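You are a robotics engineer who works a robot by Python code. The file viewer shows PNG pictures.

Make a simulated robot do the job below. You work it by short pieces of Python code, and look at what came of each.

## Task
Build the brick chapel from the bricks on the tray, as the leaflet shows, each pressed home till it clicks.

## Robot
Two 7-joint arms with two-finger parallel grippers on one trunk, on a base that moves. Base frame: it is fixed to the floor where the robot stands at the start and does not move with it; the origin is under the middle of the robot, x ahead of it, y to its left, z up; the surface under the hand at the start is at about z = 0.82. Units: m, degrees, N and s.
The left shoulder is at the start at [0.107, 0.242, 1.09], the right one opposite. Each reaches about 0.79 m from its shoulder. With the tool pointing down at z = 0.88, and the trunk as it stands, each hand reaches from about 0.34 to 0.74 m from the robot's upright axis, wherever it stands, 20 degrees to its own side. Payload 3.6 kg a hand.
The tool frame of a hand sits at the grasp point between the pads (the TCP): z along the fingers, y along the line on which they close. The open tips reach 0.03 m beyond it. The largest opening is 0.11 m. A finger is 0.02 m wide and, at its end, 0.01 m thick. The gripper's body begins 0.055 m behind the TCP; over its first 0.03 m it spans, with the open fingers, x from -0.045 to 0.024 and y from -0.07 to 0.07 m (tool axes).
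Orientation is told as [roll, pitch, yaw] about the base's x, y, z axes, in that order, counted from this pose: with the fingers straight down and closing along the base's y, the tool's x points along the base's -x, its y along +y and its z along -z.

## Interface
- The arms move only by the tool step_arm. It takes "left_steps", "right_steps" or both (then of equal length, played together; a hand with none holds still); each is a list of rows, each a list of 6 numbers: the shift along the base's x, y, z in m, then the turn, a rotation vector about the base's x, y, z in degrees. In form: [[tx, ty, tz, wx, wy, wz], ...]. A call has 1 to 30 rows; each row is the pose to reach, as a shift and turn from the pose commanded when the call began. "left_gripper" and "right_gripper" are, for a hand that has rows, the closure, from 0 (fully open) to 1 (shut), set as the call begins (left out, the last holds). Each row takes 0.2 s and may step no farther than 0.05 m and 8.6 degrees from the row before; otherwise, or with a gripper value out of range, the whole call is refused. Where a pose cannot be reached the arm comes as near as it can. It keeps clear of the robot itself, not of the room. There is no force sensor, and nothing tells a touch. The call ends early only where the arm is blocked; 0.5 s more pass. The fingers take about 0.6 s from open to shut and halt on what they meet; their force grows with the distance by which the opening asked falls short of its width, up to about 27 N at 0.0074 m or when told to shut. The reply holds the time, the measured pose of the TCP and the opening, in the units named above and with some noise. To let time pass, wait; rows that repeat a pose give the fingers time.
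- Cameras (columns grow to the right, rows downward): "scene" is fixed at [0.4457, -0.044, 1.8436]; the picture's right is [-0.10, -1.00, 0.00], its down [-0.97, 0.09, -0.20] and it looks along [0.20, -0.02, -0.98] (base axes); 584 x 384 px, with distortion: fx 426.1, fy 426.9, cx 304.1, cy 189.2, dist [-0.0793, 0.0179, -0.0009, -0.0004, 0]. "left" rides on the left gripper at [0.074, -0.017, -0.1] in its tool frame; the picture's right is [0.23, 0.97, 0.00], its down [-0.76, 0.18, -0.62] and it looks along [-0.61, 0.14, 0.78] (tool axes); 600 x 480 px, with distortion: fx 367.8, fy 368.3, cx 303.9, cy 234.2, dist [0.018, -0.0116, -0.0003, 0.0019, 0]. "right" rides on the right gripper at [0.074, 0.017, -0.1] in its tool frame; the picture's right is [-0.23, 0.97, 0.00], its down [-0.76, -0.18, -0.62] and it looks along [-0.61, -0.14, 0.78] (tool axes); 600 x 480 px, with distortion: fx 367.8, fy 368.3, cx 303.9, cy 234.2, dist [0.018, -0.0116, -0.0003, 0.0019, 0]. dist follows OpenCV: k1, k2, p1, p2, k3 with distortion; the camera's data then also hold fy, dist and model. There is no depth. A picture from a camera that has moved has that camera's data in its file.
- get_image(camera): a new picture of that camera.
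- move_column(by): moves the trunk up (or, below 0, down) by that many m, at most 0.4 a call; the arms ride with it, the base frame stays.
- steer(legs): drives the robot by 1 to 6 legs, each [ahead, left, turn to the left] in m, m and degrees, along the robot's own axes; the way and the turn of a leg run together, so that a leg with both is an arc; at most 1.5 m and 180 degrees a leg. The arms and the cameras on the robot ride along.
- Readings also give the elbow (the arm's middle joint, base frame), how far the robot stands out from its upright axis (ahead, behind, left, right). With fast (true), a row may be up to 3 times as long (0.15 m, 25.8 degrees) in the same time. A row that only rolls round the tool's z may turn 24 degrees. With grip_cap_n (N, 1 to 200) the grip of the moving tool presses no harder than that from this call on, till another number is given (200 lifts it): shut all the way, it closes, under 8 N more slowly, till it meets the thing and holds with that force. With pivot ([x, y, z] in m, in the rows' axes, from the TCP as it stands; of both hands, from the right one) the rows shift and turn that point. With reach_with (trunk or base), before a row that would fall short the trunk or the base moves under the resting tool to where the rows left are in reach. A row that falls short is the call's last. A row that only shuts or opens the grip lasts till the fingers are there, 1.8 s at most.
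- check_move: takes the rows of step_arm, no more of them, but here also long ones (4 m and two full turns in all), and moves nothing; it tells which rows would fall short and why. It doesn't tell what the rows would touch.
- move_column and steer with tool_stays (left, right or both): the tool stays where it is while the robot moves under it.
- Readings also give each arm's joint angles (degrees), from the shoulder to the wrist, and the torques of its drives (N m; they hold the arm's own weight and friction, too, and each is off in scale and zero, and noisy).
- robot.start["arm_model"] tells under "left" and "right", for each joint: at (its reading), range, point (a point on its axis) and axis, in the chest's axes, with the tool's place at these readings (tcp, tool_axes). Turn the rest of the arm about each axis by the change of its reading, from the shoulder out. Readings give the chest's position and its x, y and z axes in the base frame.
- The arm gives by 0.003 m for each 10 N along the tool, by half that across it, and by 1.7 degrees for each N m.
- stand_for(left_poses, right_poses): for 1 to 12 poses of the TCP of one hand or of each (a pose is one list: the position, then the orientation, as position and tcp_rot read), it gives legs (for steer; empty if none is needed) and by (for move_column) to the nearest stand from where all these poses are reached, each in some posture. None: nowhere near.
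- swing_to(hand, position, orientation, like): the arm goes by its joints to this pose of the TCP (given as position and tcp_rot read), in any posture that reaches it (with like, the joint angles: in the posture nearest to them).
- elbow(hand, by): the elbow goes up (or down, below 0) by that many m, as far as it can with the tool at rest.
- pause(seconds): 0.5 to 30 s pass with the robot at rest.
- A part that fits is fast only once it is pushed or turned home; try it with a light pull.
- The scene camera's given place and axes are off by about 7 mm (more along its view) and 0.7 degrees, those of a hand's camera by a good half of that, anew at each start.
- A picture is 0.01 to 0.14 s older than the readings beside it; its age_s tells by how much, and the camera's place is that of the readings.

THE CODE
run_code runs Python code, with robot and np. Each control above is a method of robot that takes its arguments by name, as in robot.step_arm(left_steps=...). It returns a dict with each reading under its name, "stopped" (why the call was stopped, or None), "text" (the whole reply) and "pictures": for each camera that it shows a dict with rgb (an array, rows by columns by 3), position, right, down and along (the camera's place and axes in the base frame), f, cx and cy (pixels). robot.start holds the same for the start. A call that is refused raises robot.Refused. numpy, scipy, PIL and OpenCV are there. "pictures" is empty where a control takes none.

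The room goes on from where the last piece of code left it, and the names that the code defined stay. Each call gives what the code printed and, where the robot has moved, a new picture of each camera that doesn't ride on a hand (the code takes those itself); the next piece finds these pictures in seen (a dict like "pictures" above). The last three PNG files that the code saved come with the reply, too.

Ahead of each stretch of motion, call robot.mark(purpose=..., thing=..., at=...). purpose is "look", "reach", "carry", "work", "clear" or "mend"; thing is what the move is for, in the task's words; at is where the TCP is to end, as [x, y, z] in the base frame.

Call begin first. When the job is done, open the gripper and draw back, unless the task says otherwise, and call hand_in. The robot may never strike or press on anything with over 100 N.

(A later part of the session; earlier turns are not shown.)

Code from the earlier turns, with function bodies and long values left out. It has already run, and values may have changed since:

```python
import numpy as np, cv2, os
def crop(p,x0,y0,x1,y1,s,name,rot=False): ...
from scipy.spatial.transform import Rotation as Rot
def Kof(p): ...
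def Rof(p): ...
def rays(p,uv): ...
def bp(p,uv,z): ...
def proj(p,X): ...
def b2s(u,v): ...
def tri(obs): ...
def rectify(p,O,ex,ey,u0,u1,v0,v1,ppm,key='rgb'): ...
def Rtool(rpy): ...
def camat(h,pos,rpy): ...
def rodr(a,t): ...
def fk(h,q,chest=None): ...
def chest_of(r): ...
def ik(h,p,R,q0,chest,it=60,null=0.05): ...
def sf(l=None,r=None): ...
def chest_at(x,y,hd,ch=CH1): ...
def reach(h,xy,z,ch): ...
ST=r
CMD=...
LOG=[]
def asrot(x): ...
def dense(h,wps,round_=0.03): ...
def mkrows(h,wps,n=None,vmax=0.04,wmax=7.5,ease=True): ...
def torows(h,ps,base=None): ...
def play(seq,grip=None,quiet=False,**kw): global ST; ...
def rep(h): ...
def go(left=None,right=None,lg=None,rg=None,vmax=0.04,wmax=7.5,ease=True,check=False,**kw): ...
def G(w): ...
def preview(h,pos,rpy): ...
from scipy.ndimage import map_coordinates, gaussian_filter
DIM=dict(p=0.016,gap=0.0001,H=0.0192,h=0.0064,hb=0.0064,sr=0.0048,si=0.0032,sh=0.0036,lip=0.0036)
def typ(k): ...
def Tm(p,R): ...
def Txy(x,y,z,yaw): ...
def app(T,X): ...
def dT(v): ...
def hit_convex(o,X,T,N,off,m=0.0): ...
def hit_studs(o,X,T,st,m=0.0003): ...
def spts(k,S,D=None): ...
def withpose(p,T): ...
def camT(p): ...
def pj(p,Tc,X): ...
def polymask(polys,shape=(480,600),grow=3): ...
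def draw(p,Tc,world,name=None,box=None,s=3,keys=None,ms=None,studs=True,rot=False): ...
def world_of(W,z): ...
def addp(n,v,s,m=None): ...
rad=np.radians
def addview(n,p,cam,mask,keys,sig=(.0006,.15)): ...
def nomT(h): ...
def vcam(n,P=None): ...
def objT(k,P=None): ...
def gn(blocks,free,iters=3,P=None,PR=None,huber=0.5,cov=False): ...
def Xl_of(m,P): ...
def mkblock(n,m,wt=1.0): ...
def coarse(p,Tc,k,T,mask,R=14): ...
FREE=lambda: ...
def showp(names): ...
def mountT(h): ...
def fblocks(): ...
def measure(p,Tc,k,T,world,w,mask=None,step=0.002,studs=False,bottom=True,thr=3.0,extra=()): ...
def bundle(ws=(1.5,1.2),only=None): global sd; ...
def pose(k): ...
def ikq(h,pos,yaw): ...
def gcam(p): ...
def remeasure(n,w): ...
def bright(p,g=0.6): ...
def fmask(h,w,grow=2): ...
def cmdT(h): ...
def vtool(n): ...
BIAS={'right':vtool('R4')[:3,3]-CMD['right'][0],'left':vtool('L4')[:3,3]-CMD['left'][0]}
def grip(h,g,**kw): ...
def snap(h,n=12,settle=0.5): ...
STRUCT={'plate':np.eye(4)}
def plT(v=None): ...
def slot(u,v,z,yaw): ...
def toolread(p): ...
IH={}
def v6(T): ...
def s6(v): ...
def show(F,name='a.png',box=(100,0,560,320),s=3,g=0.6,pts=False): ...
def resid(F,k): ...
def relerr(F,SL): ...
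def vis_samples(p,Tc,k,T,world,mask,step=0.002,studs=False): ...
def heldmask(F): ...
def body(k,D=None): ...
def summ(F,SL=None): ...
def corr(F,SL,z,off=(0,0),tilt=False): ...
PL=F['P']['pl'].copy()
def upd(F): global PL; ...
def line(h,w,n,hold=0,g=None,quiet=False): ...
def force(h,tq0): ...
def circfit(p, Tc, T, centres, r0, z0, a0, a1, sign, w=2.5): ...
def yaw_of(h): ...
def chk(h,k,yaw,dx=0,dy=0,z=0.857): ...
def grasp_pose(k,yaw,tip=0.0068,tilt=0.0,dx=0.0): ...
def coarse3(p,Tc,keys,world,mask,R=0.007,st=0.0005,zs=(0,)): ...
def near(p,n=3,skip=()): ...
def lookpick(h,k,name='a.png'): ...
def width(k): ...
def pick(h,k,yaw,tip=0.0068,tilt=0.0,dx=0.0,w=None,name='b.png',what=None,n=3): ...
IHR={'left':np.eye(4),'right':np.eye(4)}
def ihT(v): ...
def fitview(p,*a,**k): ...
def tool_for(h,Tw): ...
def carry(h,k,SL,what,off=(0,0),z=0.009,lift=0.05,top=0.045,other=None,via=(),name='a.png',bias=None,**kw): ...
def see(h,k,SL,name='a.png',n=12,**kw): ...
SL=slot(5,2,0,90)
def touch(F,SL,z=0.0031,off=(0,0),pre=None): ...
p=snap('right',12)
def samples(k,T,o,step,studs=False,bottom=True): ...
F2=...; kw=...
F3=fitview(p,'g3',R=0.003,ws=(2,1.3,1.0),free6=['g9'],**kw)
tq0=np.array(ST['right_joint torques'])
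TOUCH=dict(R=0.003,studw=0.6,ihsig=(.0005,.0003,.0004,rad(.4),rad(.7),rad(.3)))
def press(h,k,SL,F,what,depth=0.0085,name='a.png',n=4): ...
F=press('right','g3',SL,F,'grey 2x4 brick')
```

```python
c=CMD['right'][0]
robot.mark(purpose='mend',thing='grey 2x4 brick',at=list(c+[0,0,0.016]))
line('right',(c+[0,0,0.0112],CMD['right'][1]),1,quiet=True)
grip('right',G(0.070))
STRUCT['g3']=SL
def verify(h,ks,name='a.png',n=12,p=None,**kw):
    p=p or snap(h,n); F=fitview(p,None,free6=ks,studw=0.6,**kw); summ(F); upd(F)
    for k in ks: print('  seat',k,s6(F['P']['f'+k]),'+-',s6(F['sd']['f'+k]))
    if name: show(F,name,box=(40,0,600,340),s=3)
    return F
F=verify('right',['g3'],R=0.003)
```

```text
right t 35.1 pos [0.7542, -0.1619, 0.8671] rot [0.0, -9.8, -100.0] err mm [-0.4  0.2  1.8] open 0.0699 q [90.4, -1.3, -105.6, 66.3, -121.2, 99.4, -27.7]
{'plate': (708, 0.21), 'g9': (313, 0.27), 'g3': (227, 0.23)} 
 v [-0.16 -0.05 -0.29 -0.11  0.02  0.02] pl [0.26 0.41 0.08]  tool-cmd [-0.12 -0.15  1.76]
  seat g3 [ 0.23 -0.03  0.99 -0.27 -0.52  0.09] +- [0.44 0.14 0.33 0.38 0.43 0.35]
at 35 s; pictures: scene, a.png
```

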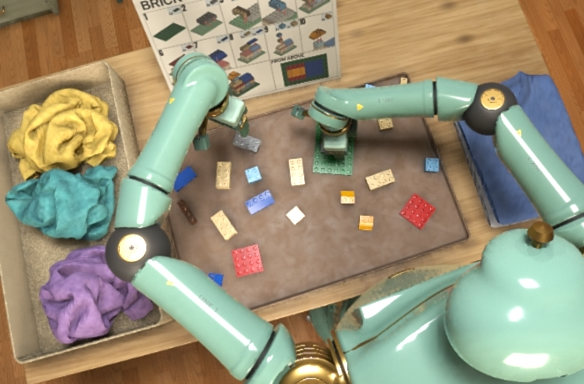

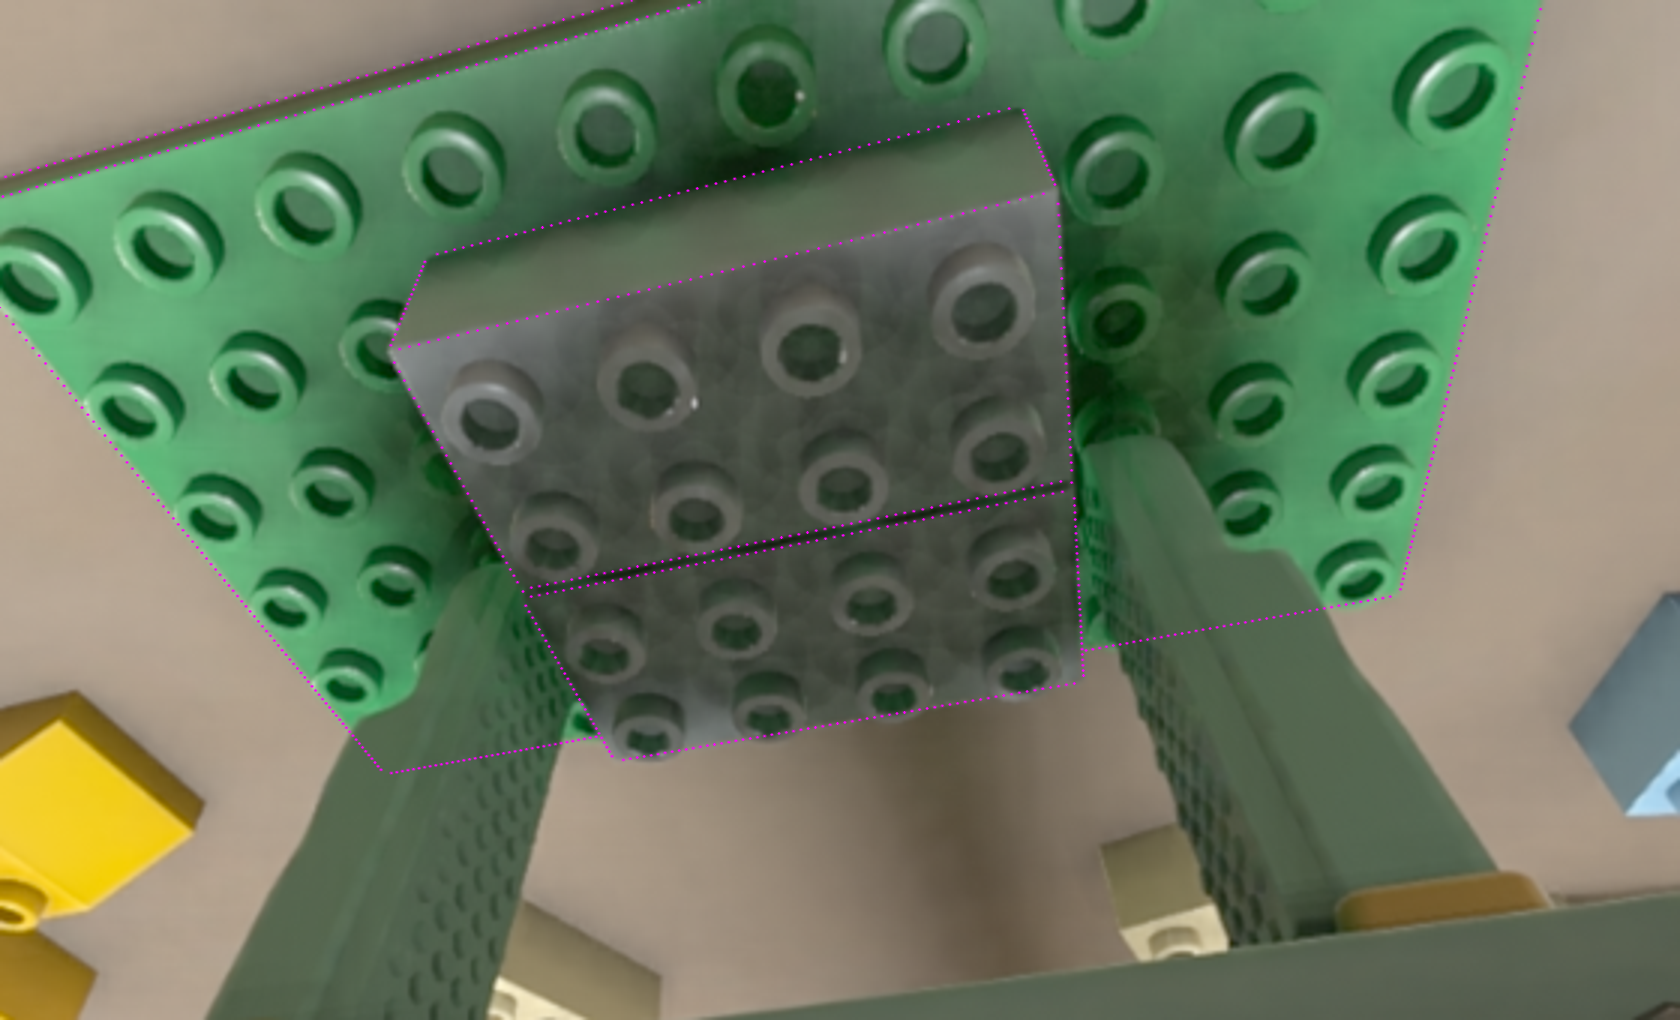

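```python
Tb=F['Wd']['g3']; b=F['tool'][:3,3]-F['p']['cmd'][:3,3]; b[2]=0.0008
Rr=Rot.from_euler('z',np.degrees(PL[2])-90,degrees=True)
go(right=[(Tb[:3,3]+[0,0,0.0375]-b,Rr)],quiet=True)
grip('right',G(0.051)); tq0=np.array(ST['right_joint torques'])
del STRUCT['g3']; IHR['right']=Txy(0,0,0,180); IH['right']=np.array([0,0,-0.0375,0,0,0.])
F=see('right','g3',SL,None,R=0.003,studw=0.6,ihsig=(.002,.0005,.002,rad(.4),rad(.7),rad(.3)))
F=press('right','g3',SL,F,'grey 2x4 brick',depth=0.0105,n=3)
```

```text
right t 37.2 pos [0.7525, -0.1666, 0.8686] rot [-0.2, 0.1, -99.7] err mm [-1.5 -0.1 -0.5] open 0.0626 q [88.4, 7.3, -101.0, 78.0, -123.8, 90.6, -20.6]
{'plate': (722, 0.26), 'g9': (350, 0.18), 'g3': (223, 0.25)} 
 v [ 0.12 -0.05  0.78  0.    0.07 -0.01] pl [ 0.14 -0.52 -0.17] ih [ -0.38  -0.03 -36.73   0.14   0.12  -0.08] tool-cmd [ 0.02 -1.28  0.04]
 rel [ 0.08 -0.01  1.    0.08 -0.24 -0.04]
right t 38.1 pos [0.753, -0.1676, 0.8669] rot [-0.1, 0.1, -99.7] err mm [-1.  -1.1  9.3] open 0.0626 q [88.2, 7.0, -101.1, 77.2, -123.7, 90.4, -21.0]
{'plate': (752, 0.28), 'g9': (345, 0.2), 'g3': (223, 0.23)} 
 v [0.01 0.26 0.35 0.03 0.03 0.01] pl [-1.04  0.13  0.12] ih [ -0.23  -0.02 -36.7    0.13   0.11  -0.02] tool-cmd [-0.96 -1.12 10.56]
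 rel [-0.05 -0.04  0.05  0.07 -0.18 -0.  ]
force [  3.6   5.9 -26.3]
at 38 s; pictures: scene, a.png
```

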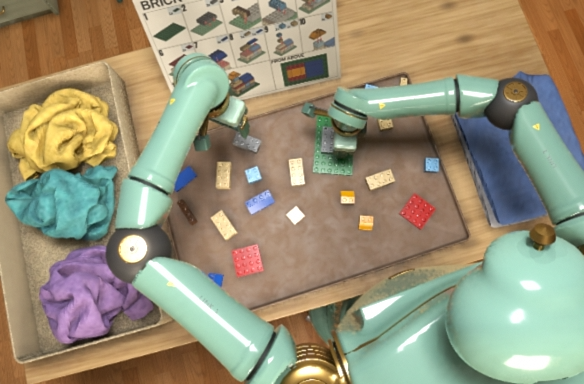

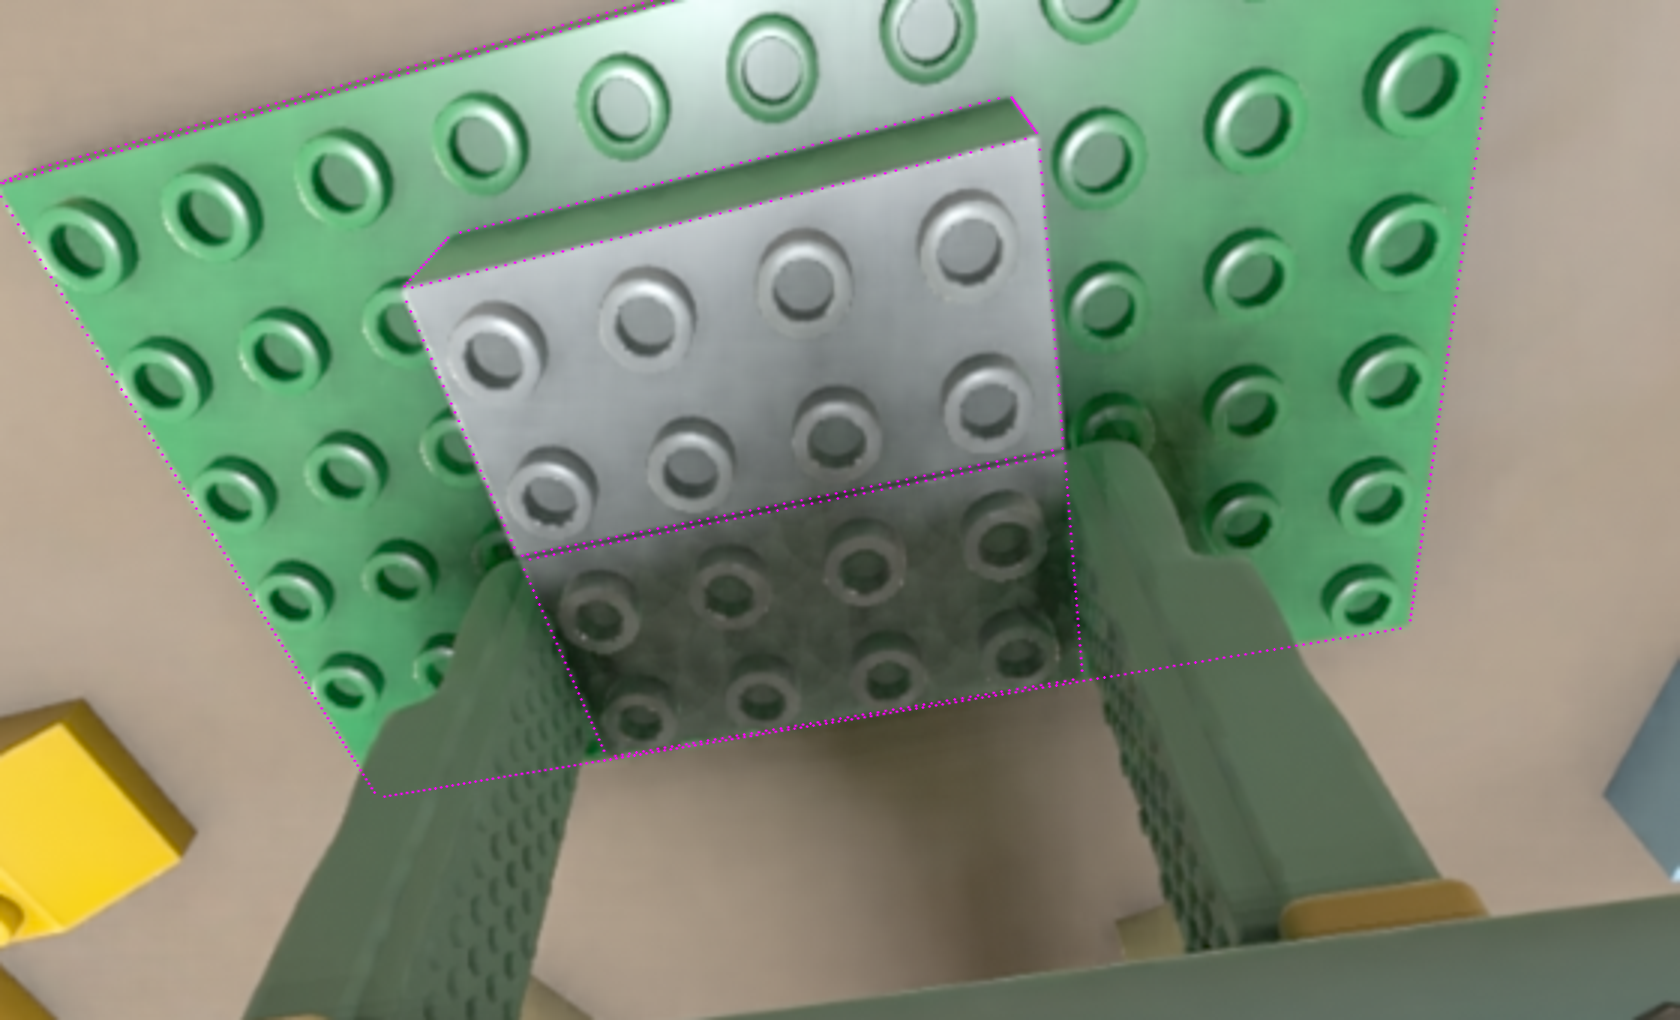

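```python
def release(h,k,SL,F,what,w):
    give=F['tool'][2,3]-F['p']['cmd'][2,3]; c=CMD[h][0]
    robot.mark(purpose='clear',thing=what,at=list(c+[0,0,give+0.05]))
    line(h,(c+[0,0,give-0.0012],CMD[h][1]),1,quiet=True)
    grip(h,G(w),quiet=True); STRUCT[k]=SL
def up(h,d=0.05): return (CMD[h][0]+[0,0,d],CMD[h][1])
def pre(h,k,yaw,d=0.055,tip=0.0075,dx=0):
    pos,Rr=grasp_pose(k,yaw,tip,dx=dx); return (pos+[0,0,d],Rr)
release('right','g3',SL,F,'grey 2x4 brick',0.082)
y1=pose('g1')[2]
robot.mark(purpose='reach',thing='grey 2x4 brick',at=list(grasp_pose('g1',y1)[0]))
go(right=[up('right'),([0.85,-0.42,0.99],-104)],left=[pre('left','g1',y1)])
F=lookpick('left','g1')
F=pick('left','g1',pose('g1')[2],tip=0.008)
```

```text
left t 41.9 pos [0.7743, 0.0635, 0.9184] rot [-0.1, -0.1, -27.5] err mm [-0.5  1.3  1.2] open 0.0843 q [97.3, 34.6, -104.4, 78.5, 118.9, -89.6, 28.5]
right t 41.9 pos [0.8499, -0.421, 0.9896] rot [0.0, -0.1, -103.8] err mm [-0.1 -1.  -0.4] open 0.0814 q [105.1, 47.2, -101.8, 94.3, -116.6, 99.9, -46.4]
g1 {'g1': (319, 0.25), 't2': (86, 0.07)} shift [ 0.21 -0.41  0.08] tool-cmd [-0.87  0.06  0.66]
before closing {'g1': (323, 0.18), 't1': (33, 0.12), 'b1': (17, 0.53)} in hand [  0.45   0.53 -37.96   0.07   0.29   0.18] nominal [  0.    0.  -37.7   0.    0.    0. ]
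left t 43.7 pos [0.774, 0.0635, 0.8614] rot [-0.2, -0.1, -27.5] err mm [-1.9  1.8 -0.6] open 0.0624 q [90.6, 32.5, -104.1, 74.0, 113.1, -83.9, 25.0]
held {'t1': (33, 0.1), 'b1': (20, 0.42), 'g1': (274, 0.21)} [ -0.39   0.11 -37.76  -0.02   0.41   0.12] over tray -0.56
at 44 s; pictures: scene, a.png, b.png
```

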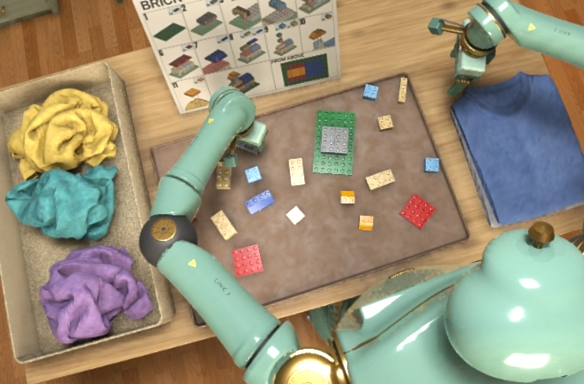

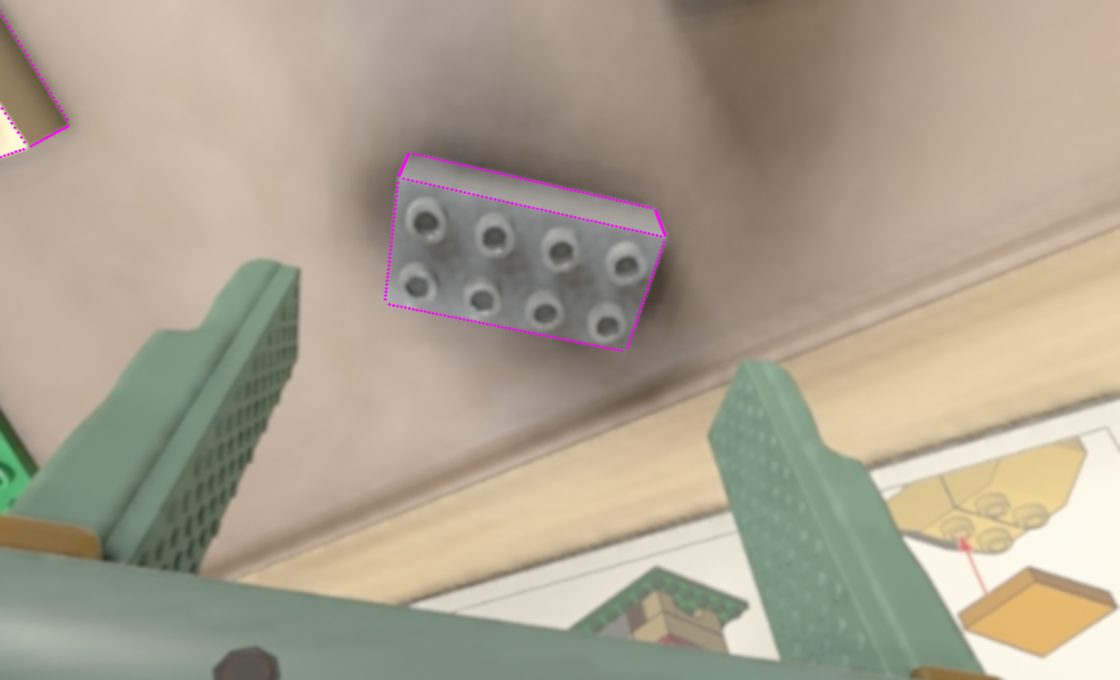

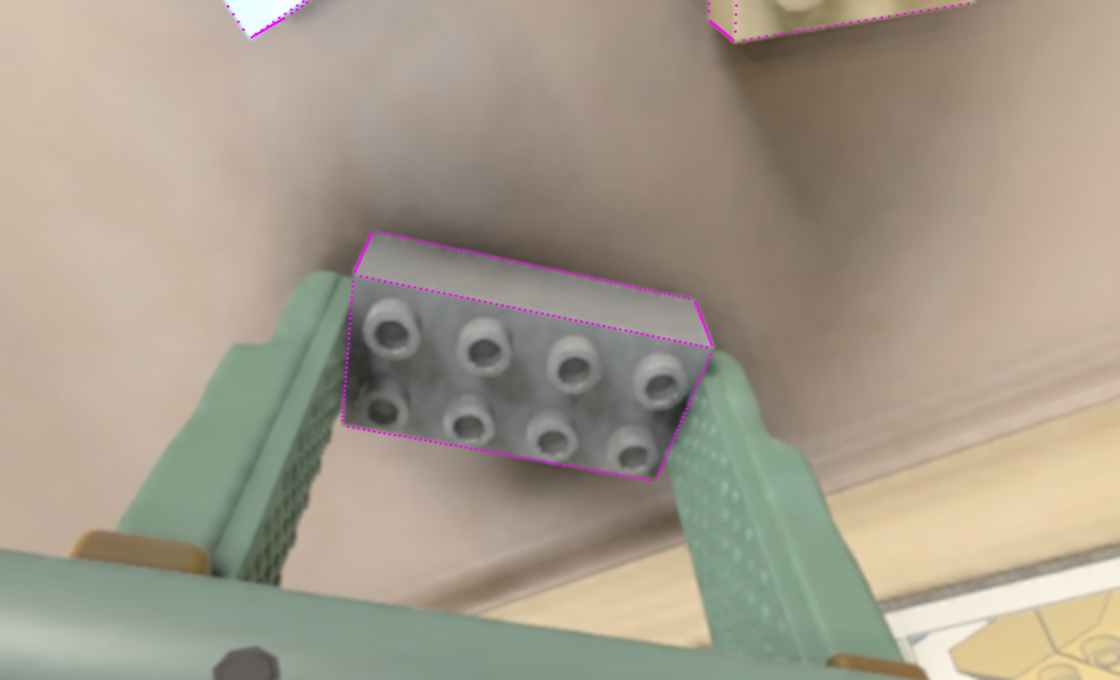

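```python
SL=slot(8,3,0,0)
F=carry('left','g1',SL,'grey 2x4 brick',off=(0.004,0),top=0.04,lift=0.04,name='a.png')
```

```text
left t 46.3 pos [0.8068, -0.1594, 0.877] rot [0.0, -0.2, -9.6] err mm [-1.3  1.  -0.5] open 0.0624 q [93.3, 1.7, -108.3, 61.6, 119.0, -84.6, 60.8]
{'plate': (157, 0.27), 'g9': (139, 0.46), 'g3': (116, 0.6), 'g1': (272, 0.29)} 
 v [-0.22 -0.14 -1.4  -0.29  0.05 -0.02] pl [-0.75  0.67 -0.42] ih [ -0.45   0.09 -37.62  -0.1    0.24   0.36] tool-cmd [-0.87  0.1   0.33]
 rel [4.88 0.   8.81 0.09 0.1  0.63]
at 46 s; pictures: scene, a.png
```

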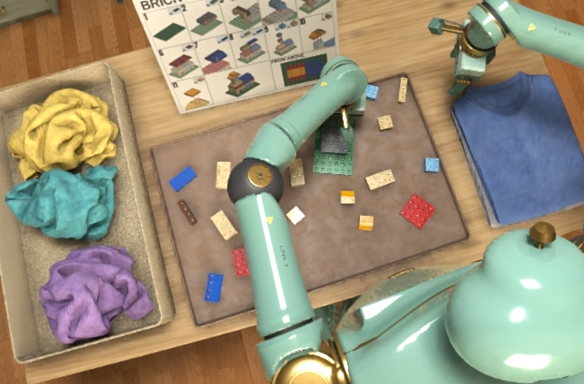

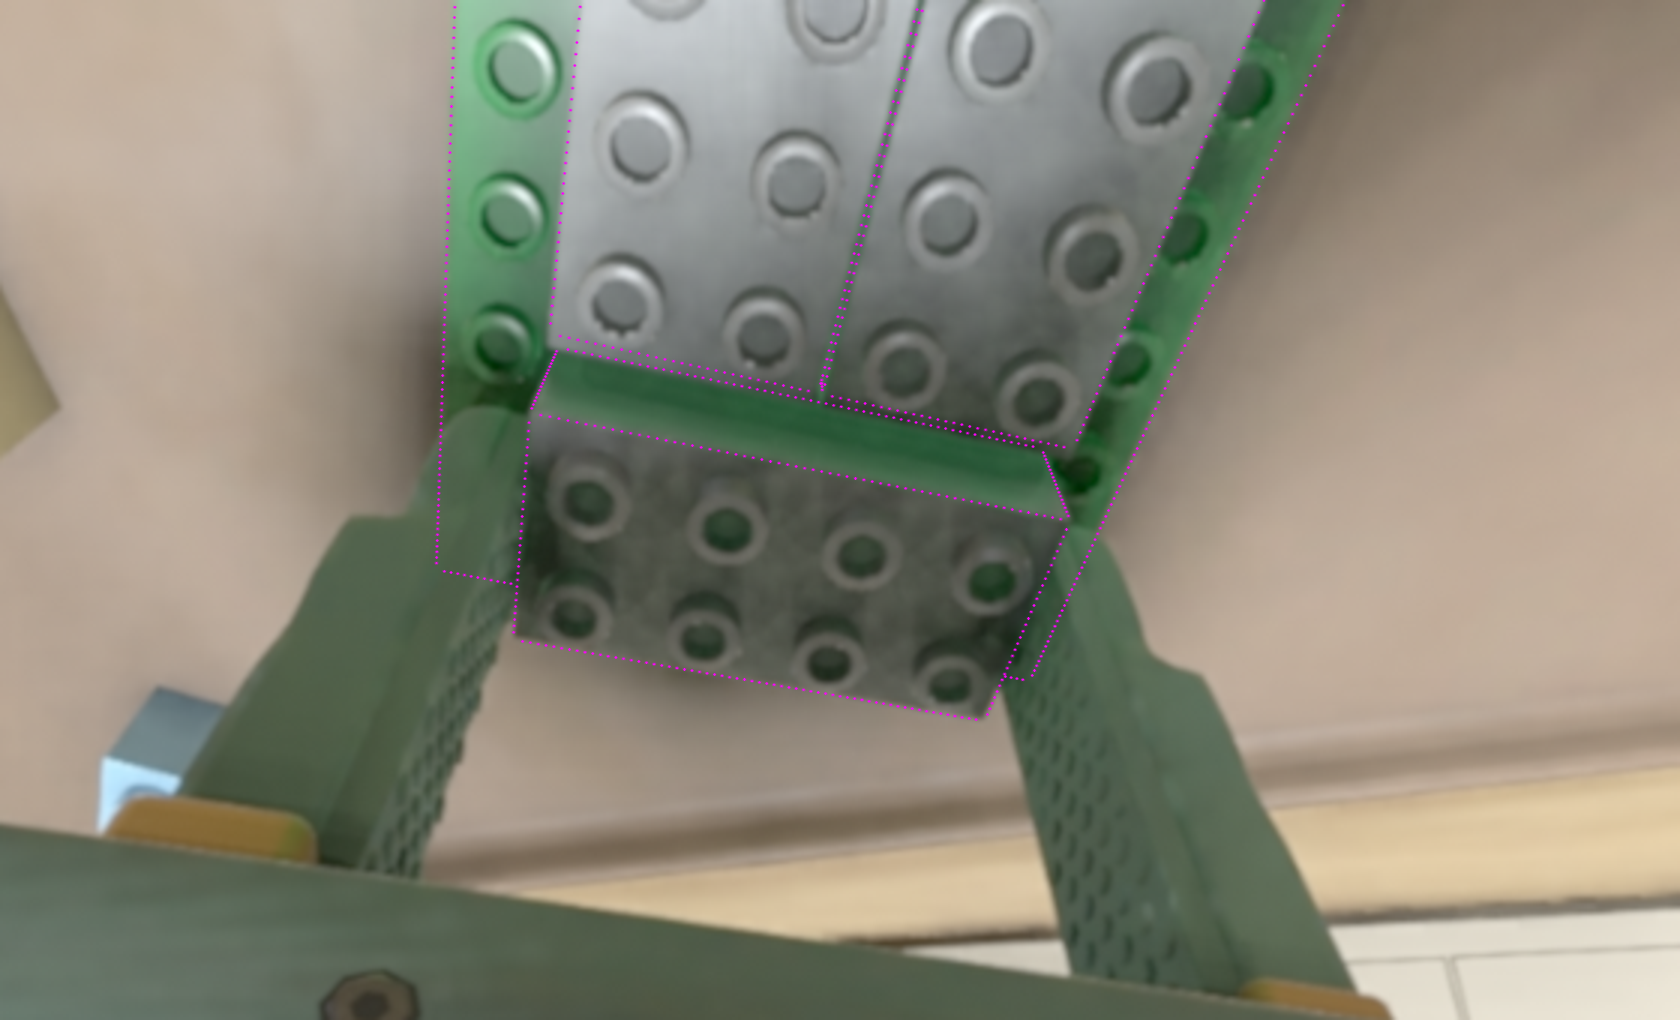

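```python
def coarse3(p,Tc,keys,world,mask,R=0.007,st=0.0005,zs=(0,)):
    A_=[vis_samples(p,Tc,k,world[k],world,mask,step=0.002,studs=np.linalg.norm(world[k][:3,3]-Tc[:3,3])<0.26) for k in keys]; X=np.vstack([a[0] for a in A_]); nr=np.vstack([a[1] for a in A_])
    if len(X)<15: return None
    if len(X)>600: i=np.random.RandomState(0).choice(len(X),600,replace=False); X=X[i]; nr=nr[i]
    if 'gx' not in p: f=255*(p['f32']/255)**0.7; p['gx']=gaussian_filter(f,(1,1,0),order=(0,1,0)); p['gy']=gaussian_filter(f,(1,1,0),order=(1,0,0))
    d=np.arange(-R,R+1e-9,st); D=np.array([(a,b,z) for z in zs for a in d for b in d]); uv=pj(p,Tc,(X[None]+D[:,None]).reshape(-1,3)).reshape(len(D),len(X),2).round().astype(int)
    I=np.clip(uv[...,1],0,479);J=np.clip(uv[...,0],0,599)
    sc=np.sqrt(np.linalg.norm(p['gx'][I,J]*nr[None,:,0,None]+p['gy'][I,J]*nr[None,:,1,None],axis=2)).mean(1)
    return D[sc.argmax()][:2] if len(zs)==1 else D[sc.argmax()]
HOV=dict(ws=(2.4,2,1.5,1.2,1.0),studw=0.6)
p=F['p']; F=fitview(p,'g1',**HOV); summ(F,SL); resid(F,'g9');resid(F,'g3');resid(F,'plate');resid(F,'g1'); show(F,'a.png',box=(120,0,470,260),s=4,pts=True)
```

```text
{'plate': (193, 0.2), 'g9': (197, 0.29), 'g3': (151, 0.36), 'g1': (246, 0.25)} 
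 v [ 0.26 -0.03 -1.38 -0.31 -0.   -0.  ] pl [ 1.07 -0.06 -0.  ] ih [ -0.75   0.1  -37.4   -0.07   0.62   0.25] tool-cmd [-1.32  0.29  0.31]
 rel [3.08 0.   9.   0.14 0.42 0.5 ]
g9 
   [16  0 19] n24 -0.84[-1.  -0.3]
   [-16   0  19] n31 -0.02[-0.9 -0.4]
   [16 32 10] n2 +0.54[-1.   0.1]
   [ 0 32 19] n20 -0.02[-0.2  1. ]
   stud1 n25 du,dv=[0.27 0.22]
   stud2 n95 du,dv=[0.14 0.12]
g3 
   [  0 -32  19] n20 +0.36[ 0.2 -1. ]
   [16  0 19] n24 -1.07[1.  0.2]
   [-16   0  19] n22 +0.07[1.  0.1]
   stud1 n14 du,dv=[-0.16  0.33]
   stud2 n71 du,dv=[-0.15 -0.02]
plate 
   [  0 -48   6] n30 -0.15[1. 0.]
   [ 0 48  6] n43 -0.15[0.9 0.4]
   stud1 n21 du,dv=[-0.15  0.16]
   stud2 n99 du,dv=[-0.01 -0.07]
g1 
   [  0 -32  19] n1 +0.16[1.  0.1]
   [16  0 19] n30 -0.12[-0.2  1. ]
   [-16 -32  10] n10 -0.24[0.9 0.4]
   [-16   0  19] n37 -0.07[-0.2  1. ]
   [ 0 32 19] n1 -0.33[0.9 0.4]
   [-16  32  10] n10 +0.05[ 0.9 -0.4]
   stud1 n37 du,dv=[ 0.03 -0.23]
   stud2 n120 du,dv=[0.03 0.18]
at 46 s; pictures: a.png
```

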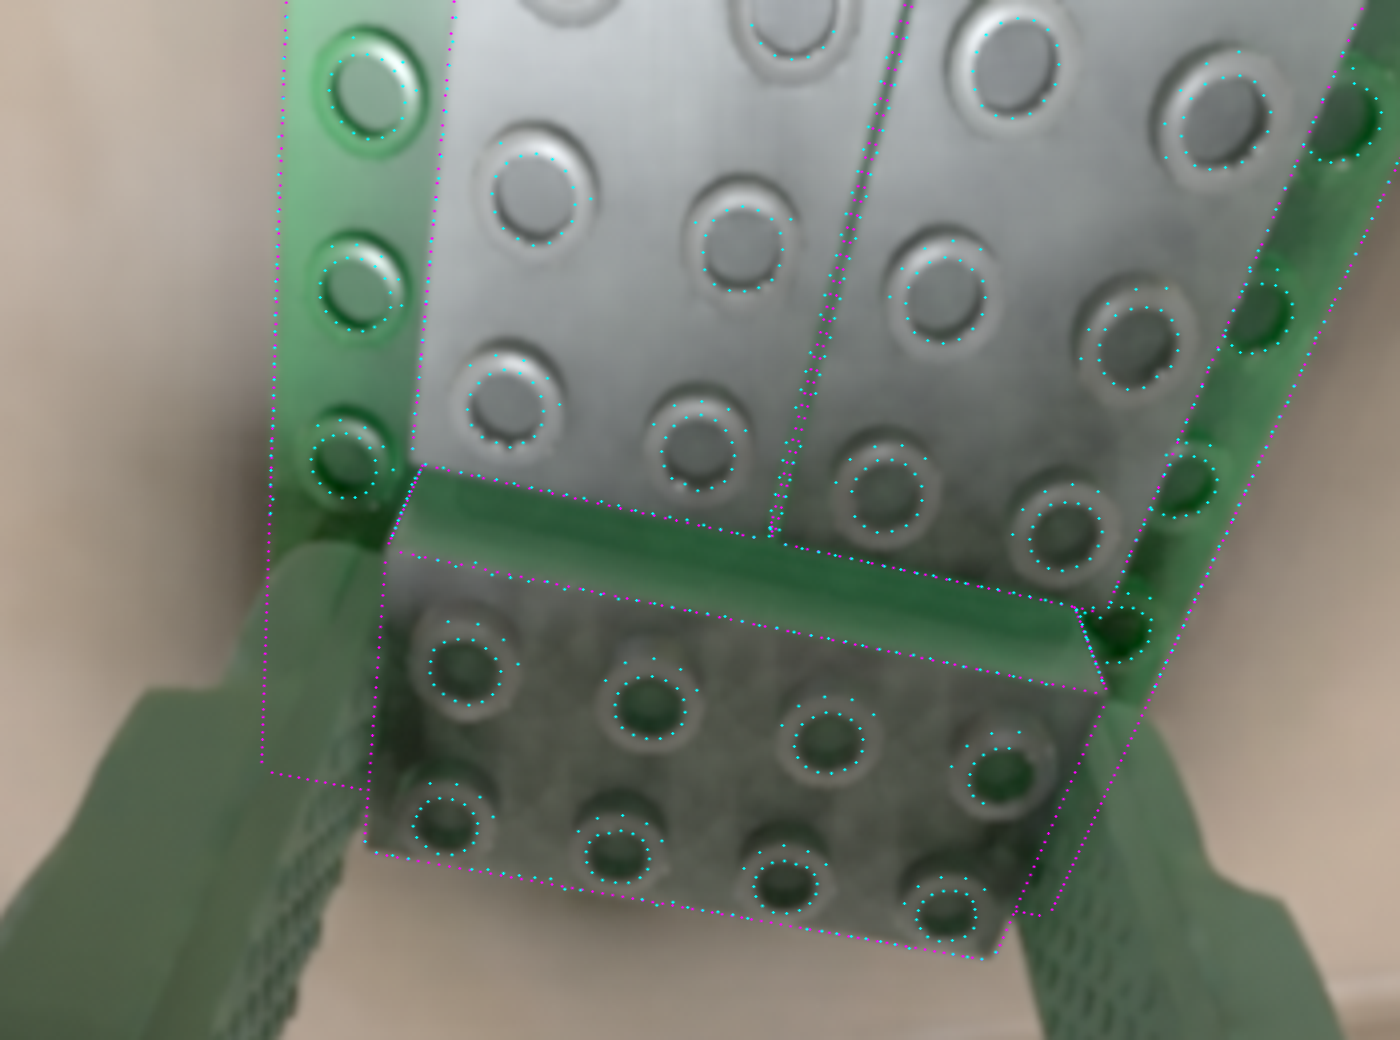

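```python
TOUCH=dict(R=0.003,ws=(2.4,1.6,1.2,1.0),studw=0.6,ihsig=(.0005,.0003,.0004,rad(.4),rad(.6),rad(.3)))
def quality(F):
    n=np.array([v[0] for v in F['res'].values()]); e=np.array([v[1] for v in F['res'].values()]); return float((n*e).sum()/n.sum())
def seat(h,k,SL,F,first=True,tol=0.3,maxit=3):
    global tq0
    if first:
        tq0=np.array(ST[h+'_joint torques']); upd(F); touch(F,SL,z=0.0028); F=see(h,k,SL,None,**TOUCH)
    for it in range(maxit+1):
        r=relerr(F,SL); e=np.abs(r[:2]).max()
        if quality(F)>0.42: show(F,'a.png',box=(40,0,600,340),pts=True); raise RuntimeError('poor fit')
        if (r[2]<3.6 and e<0.45) or (r[2]<4.3 and e<tol and abs(r[5])<0.6): return F
        if it==maxit: break
        if r[2]>4.3:
            if r[2]>4.9: play({h:[corr(F,SL,0.0044),corr(F,SL,0.0027)]},quiet=True)
            else: play({h:[corr(F,SL,r[2]/1000),corr(F,SL,0.0027)]},quiet=True)
        else:
            play({h:[corr(F,SL,r[2]/1000-0.0002,off=-0.4*r[:2]/1000)]},quiet=True)
        F=see(h,k,SL,None,**TOUCH); print('force',force(h,tq0))
    show(F,'a.png',box=(40,0,600,340),pts=True); raise RuntimeError('not engaged')
def press(h,k,SL,F,what,depth=0.009,name='a.png',n=4):
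    z=relerr(F,SL)[2]/1000; c=CMD[h][0]; give=F['tool'][2,3]-F['p']['cmd'][2,3]
    robot.mark(purpose='work',thing=what,at=list(c+[0,0,give-z]))
    line(h,(c-[0,0,z+depth+0.001-max(give,0.0)],CMD[h][1]),n,quiet=True)
    F=see(h,k,SL,name,R=0.003,ws=(2.4,1.6,1.2,1.0),studw=0.6,ihsig=(.0005,.0003,.0008,rad(.4),rad(1),rad(.3))); print('force',force(h,tq0),'open',ST[h+'_opening']); return F
F=seat('left','g1',SL,F)
F=press('left','g1',SL,F,'grey 2x4 brick',depth=0.0105)
```

```text
{'plate': (169, 0.2), 'g9': (206, 0.29), 'g3': (177, 0.37), 'g1': (227, 0.31)} 
 v [ 0.39 -0.23 -2.11 -0.26  0.05 -0.  ] pl [1.73 0.61 0.07] ih [ -0.8    0.13 -37.31  -0.05   0.43   0.11] tool-cmd [0.41 0.81 1.94]
 rel [-0.02 -0.14  4.52  0.12  0.2  -0.14]
{'plate': (174, 0.17), 'g9': (202, 0.31), 'g3': (174, 0.38), 'g1': (228, 0.28)} 
 v [ 0.11 -0.07 -1.4  -0.27  0.   -0.01] pl [ 0.5   0.2  -0.27] ih [ -0.84   0.1  -37.23  -0.07   0.42   0.03] tool-cmd [0.77 0.83 2.87]
 rel [-0.16  0.    3.71  0.1   0.21  0.07]
force [ 4.8 -1.9 -5.7]
{'plate': (194, 0.2), 'g9': (199, 0.33), 'g3': (176, 0.39), 'g1': (215, 0.22)} 
 v [-0.55  0.15 -0.61 -0.25 -0.08  0.01] pl [-2.28 -0.21  0.02] ih [ -0.72   0.17 -37.22  -0.07   0.7    0.03] tool-cmd [-1.53  0.55 11.51]
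 rel [0.04 0.05 0.02 0.19 0.36 0.08]
force [  5.7  -3.  -23. ] open 0.0624
at 49 s; pictures: scene, a.png
```

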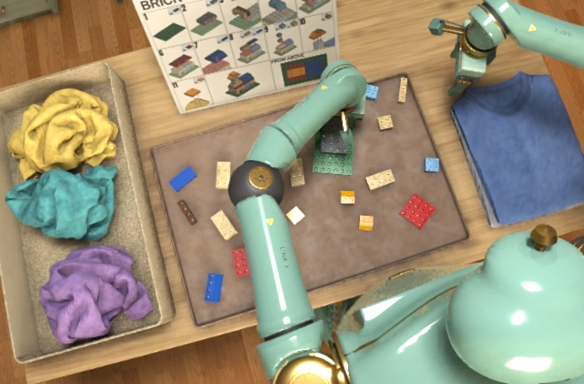

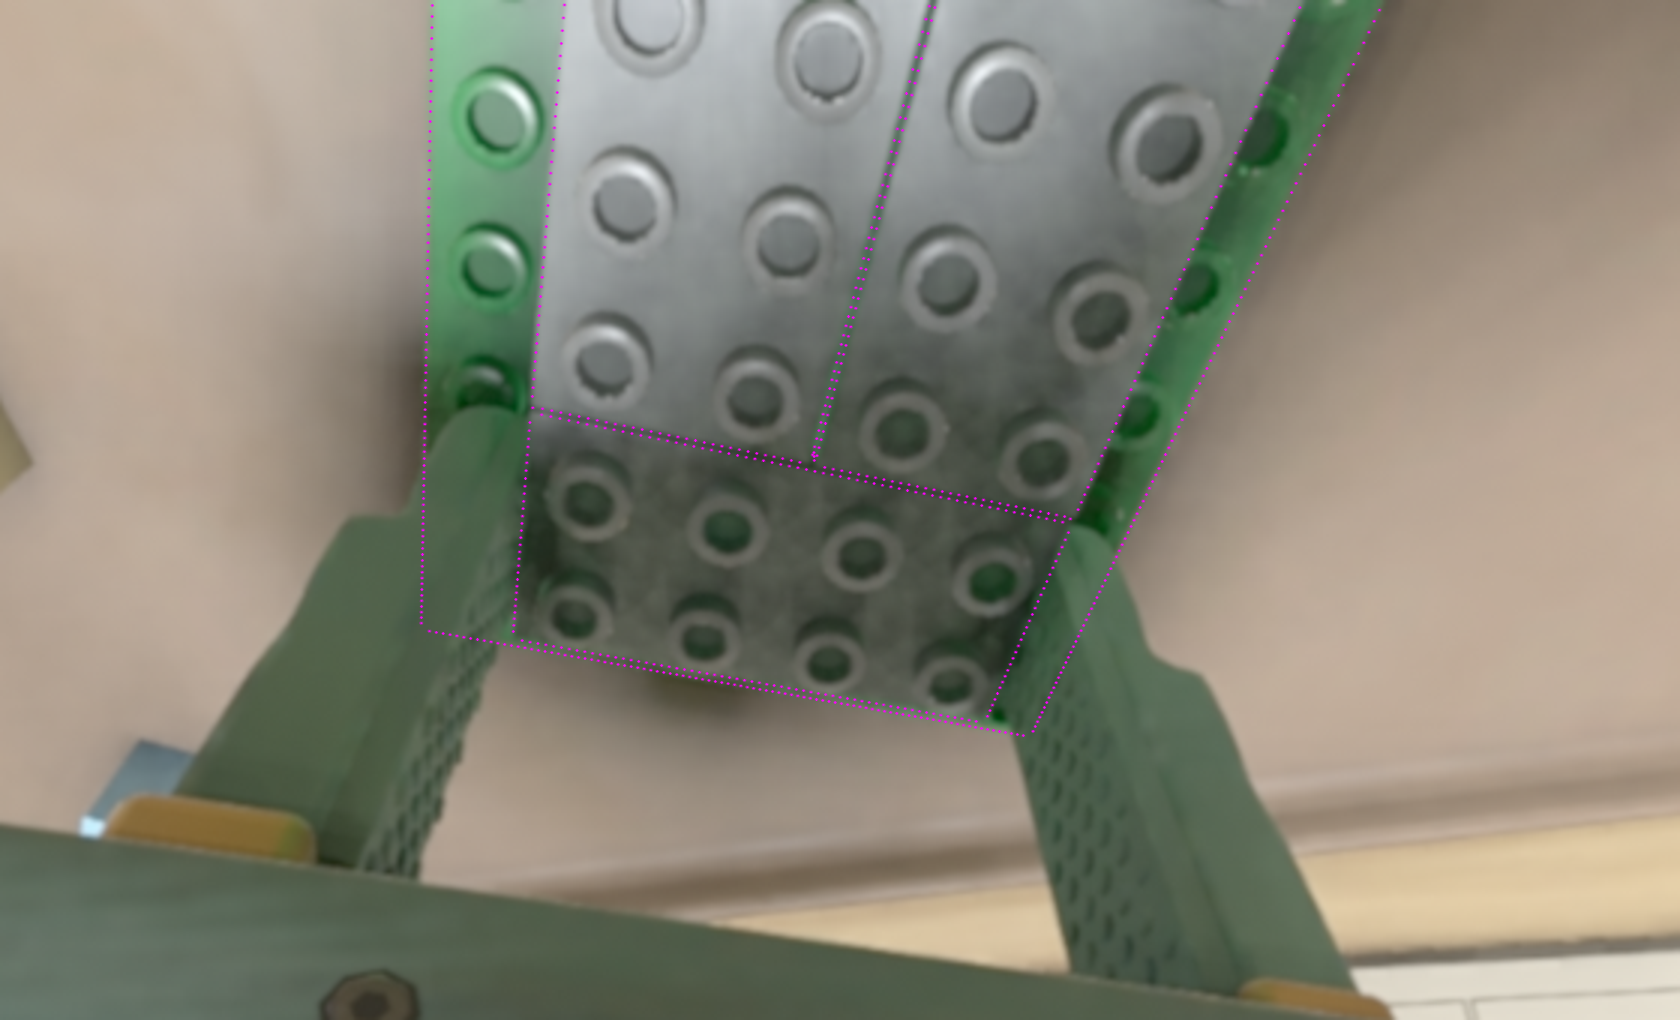

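```python
def touch(F,SL,z=0.0016,off=(0,0),pre=None):
    h=F['p']['cam']; a=corr(F,SL,0.0044,off=pre if pre is not None else off); b=corr(F,SL,0.0016,off=off)
    c0=CMD[h]; mid=(c0[0]+(a[0]-c0[0])*[0.65,0.65,0.45],a[1])
    return play({h:[mid,a,b]},quiet=True)
release('left','g1',SL,F,'grey 2x4 brick',0.078)
y=pose('brown')[2]
robot.mark(purpose='reach',thing='brown 1x4 brick',at=list(grasp_pose('brown',y)[0]))
go(left=[up('left',0.045),pre('left','brown',y,dx=-0.003)])
F=lookpick('left','brown')
F=pick('left','brown',pose('brown')[2],tip=0.008,dx=-0.0032)
```

```text
left t 53.5 pos [0.6132, 0.2213, 0.9179] rot [-0.1, -0.2, -61.1] err mm [-2.5  1.5  0.7] open 0.0774 q [95.9, 72.0, -102.6, 101.3, 113.3, -90.4, -18.7]
brown {'brown': (242, 0.2), 't1': (207, 0.29), 'tile': (110, 0.1), 't4': (128, 0.27)} shift [-0.19  0.29  0.15] tool-cmd [-1.41  1.39  1.44]
before closing {'brown': (234, 0.17), 't4': (97, 0.28), 'tile': (61, 0.11)} in hand [  2.39   0.62 -37.77   0.18   0.05   0.36] nominal [  3.2  -0.  -37.7   0.    0.   -0. ]
left t 55.3 pos [0.6158, 0.2204, 0.8616] rot [-0.2, 0.0, -61.0] err mm [-1.   1.5  0.3] open 0.0627 q [88.4, 68.9, -103.4, 97.3, 106.6, -80.9, -22.0]
held {'tile': (44, 0.08), 't4': (77, 0.35), 'brown': (184, 0.19)} [  2.05   0.1  -37.72  -0.09   0.13   0.14] over tray -0.38
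at 55 s; pictures: scene, a.png, b.png
```

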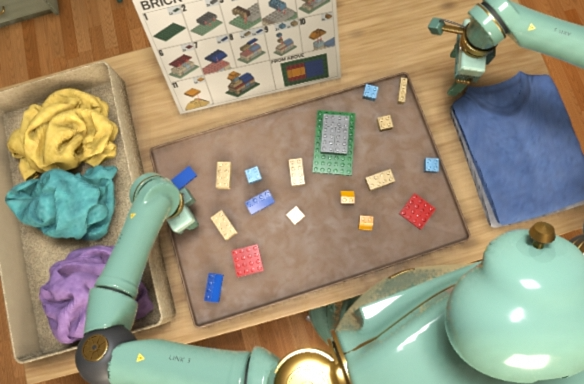

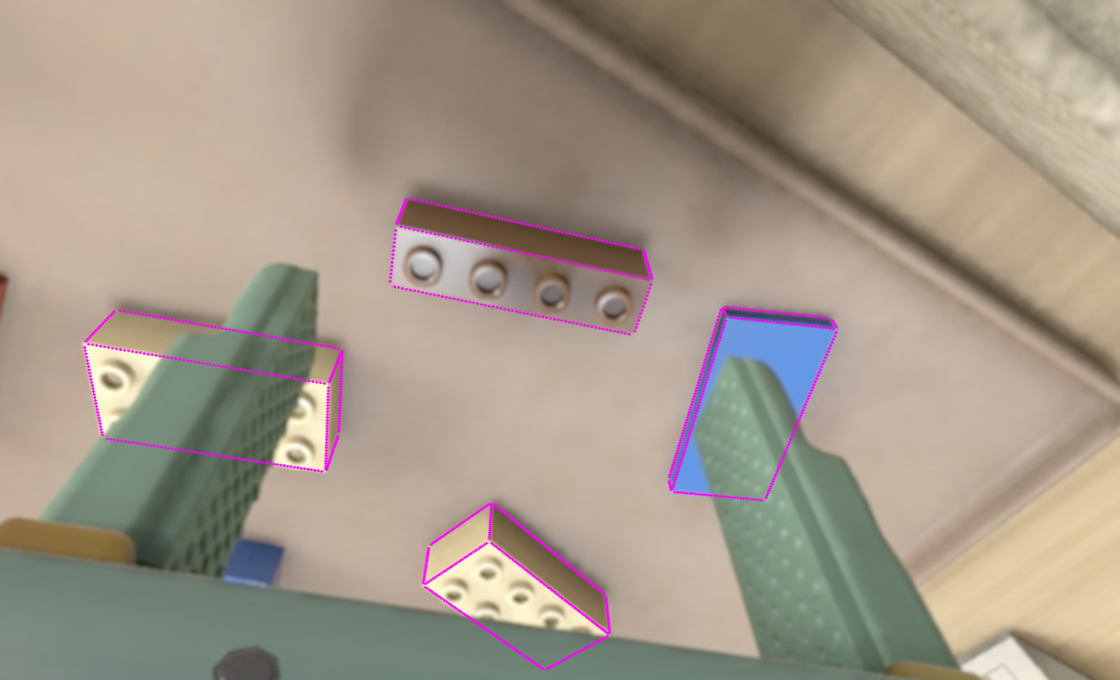

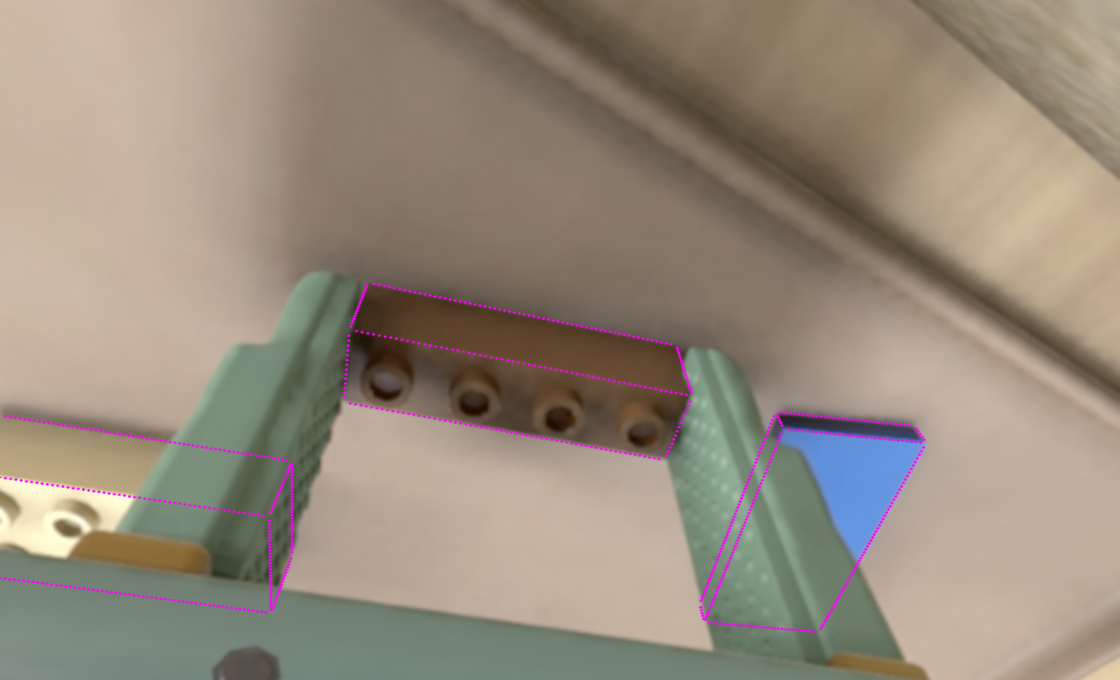

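```python
def carry(h,k,SL,what,off=(0,0),z=0.009,lift=0.04,top=0.04,other=None,via=(),name='a.png',bias=None,**kw):
    if bias is not None: BIAS[h]=np.array(bias)
    pos,Rr=tool_for(h,plT()@Tm([off[0],off[1],0],np.eye(3))@SL); c=CMD[h][0]
    robot.mark(purpose='carry',thing=what,at=list(tool_for(h,plT()@SL)[0]))
    wp=([(c+[0,0,lift],CMD[h][1])] if lift else [])+list(via)+[(pos+[0,0,top],Rr),(pos+[0,0,z],Rr)]
    a={h:wp}; a.update(other or {}); go(wmax=8.2,**a,**kw)
    return see(h,k,SL,name,**HOV)
SL=slot(2.5,3,0,0); BL=[-0.001,0.0005,0.0006]
F=carry('left','brown',SL,'brown 1x4 brick',off=(-0.004,0),bias=BL)
```

```text
left t 58.4 pos [0.7112, -0.1426, 0.8783] rot [-0.2, -0.1, -10.2] err mm [-0.3  0.2  0.8] open 0.0627 q [96.0, 15.6, -110.1, 94.4, 109.8, -82.1, 79.0]
{'plate': (580, 0.23), 'g9': (230, 0.35), 'g3': (230, 0.32), 'brown': (191, 0.24)} 
 v [ 0.01  0.1  -0.96 -0.16 -0.02 -0.  ] pl [-0.02 -0.42 -0.05] ih [  2.2    0.16 -37.66  -0.07  -0.01   0.14] tool-cmd [-0.99 -1.19  1.32]
 rel [-3.47 -1.24  9.79 -0.1  -0.21  0.09]
at 58 s; pictures: scene, a.png
```

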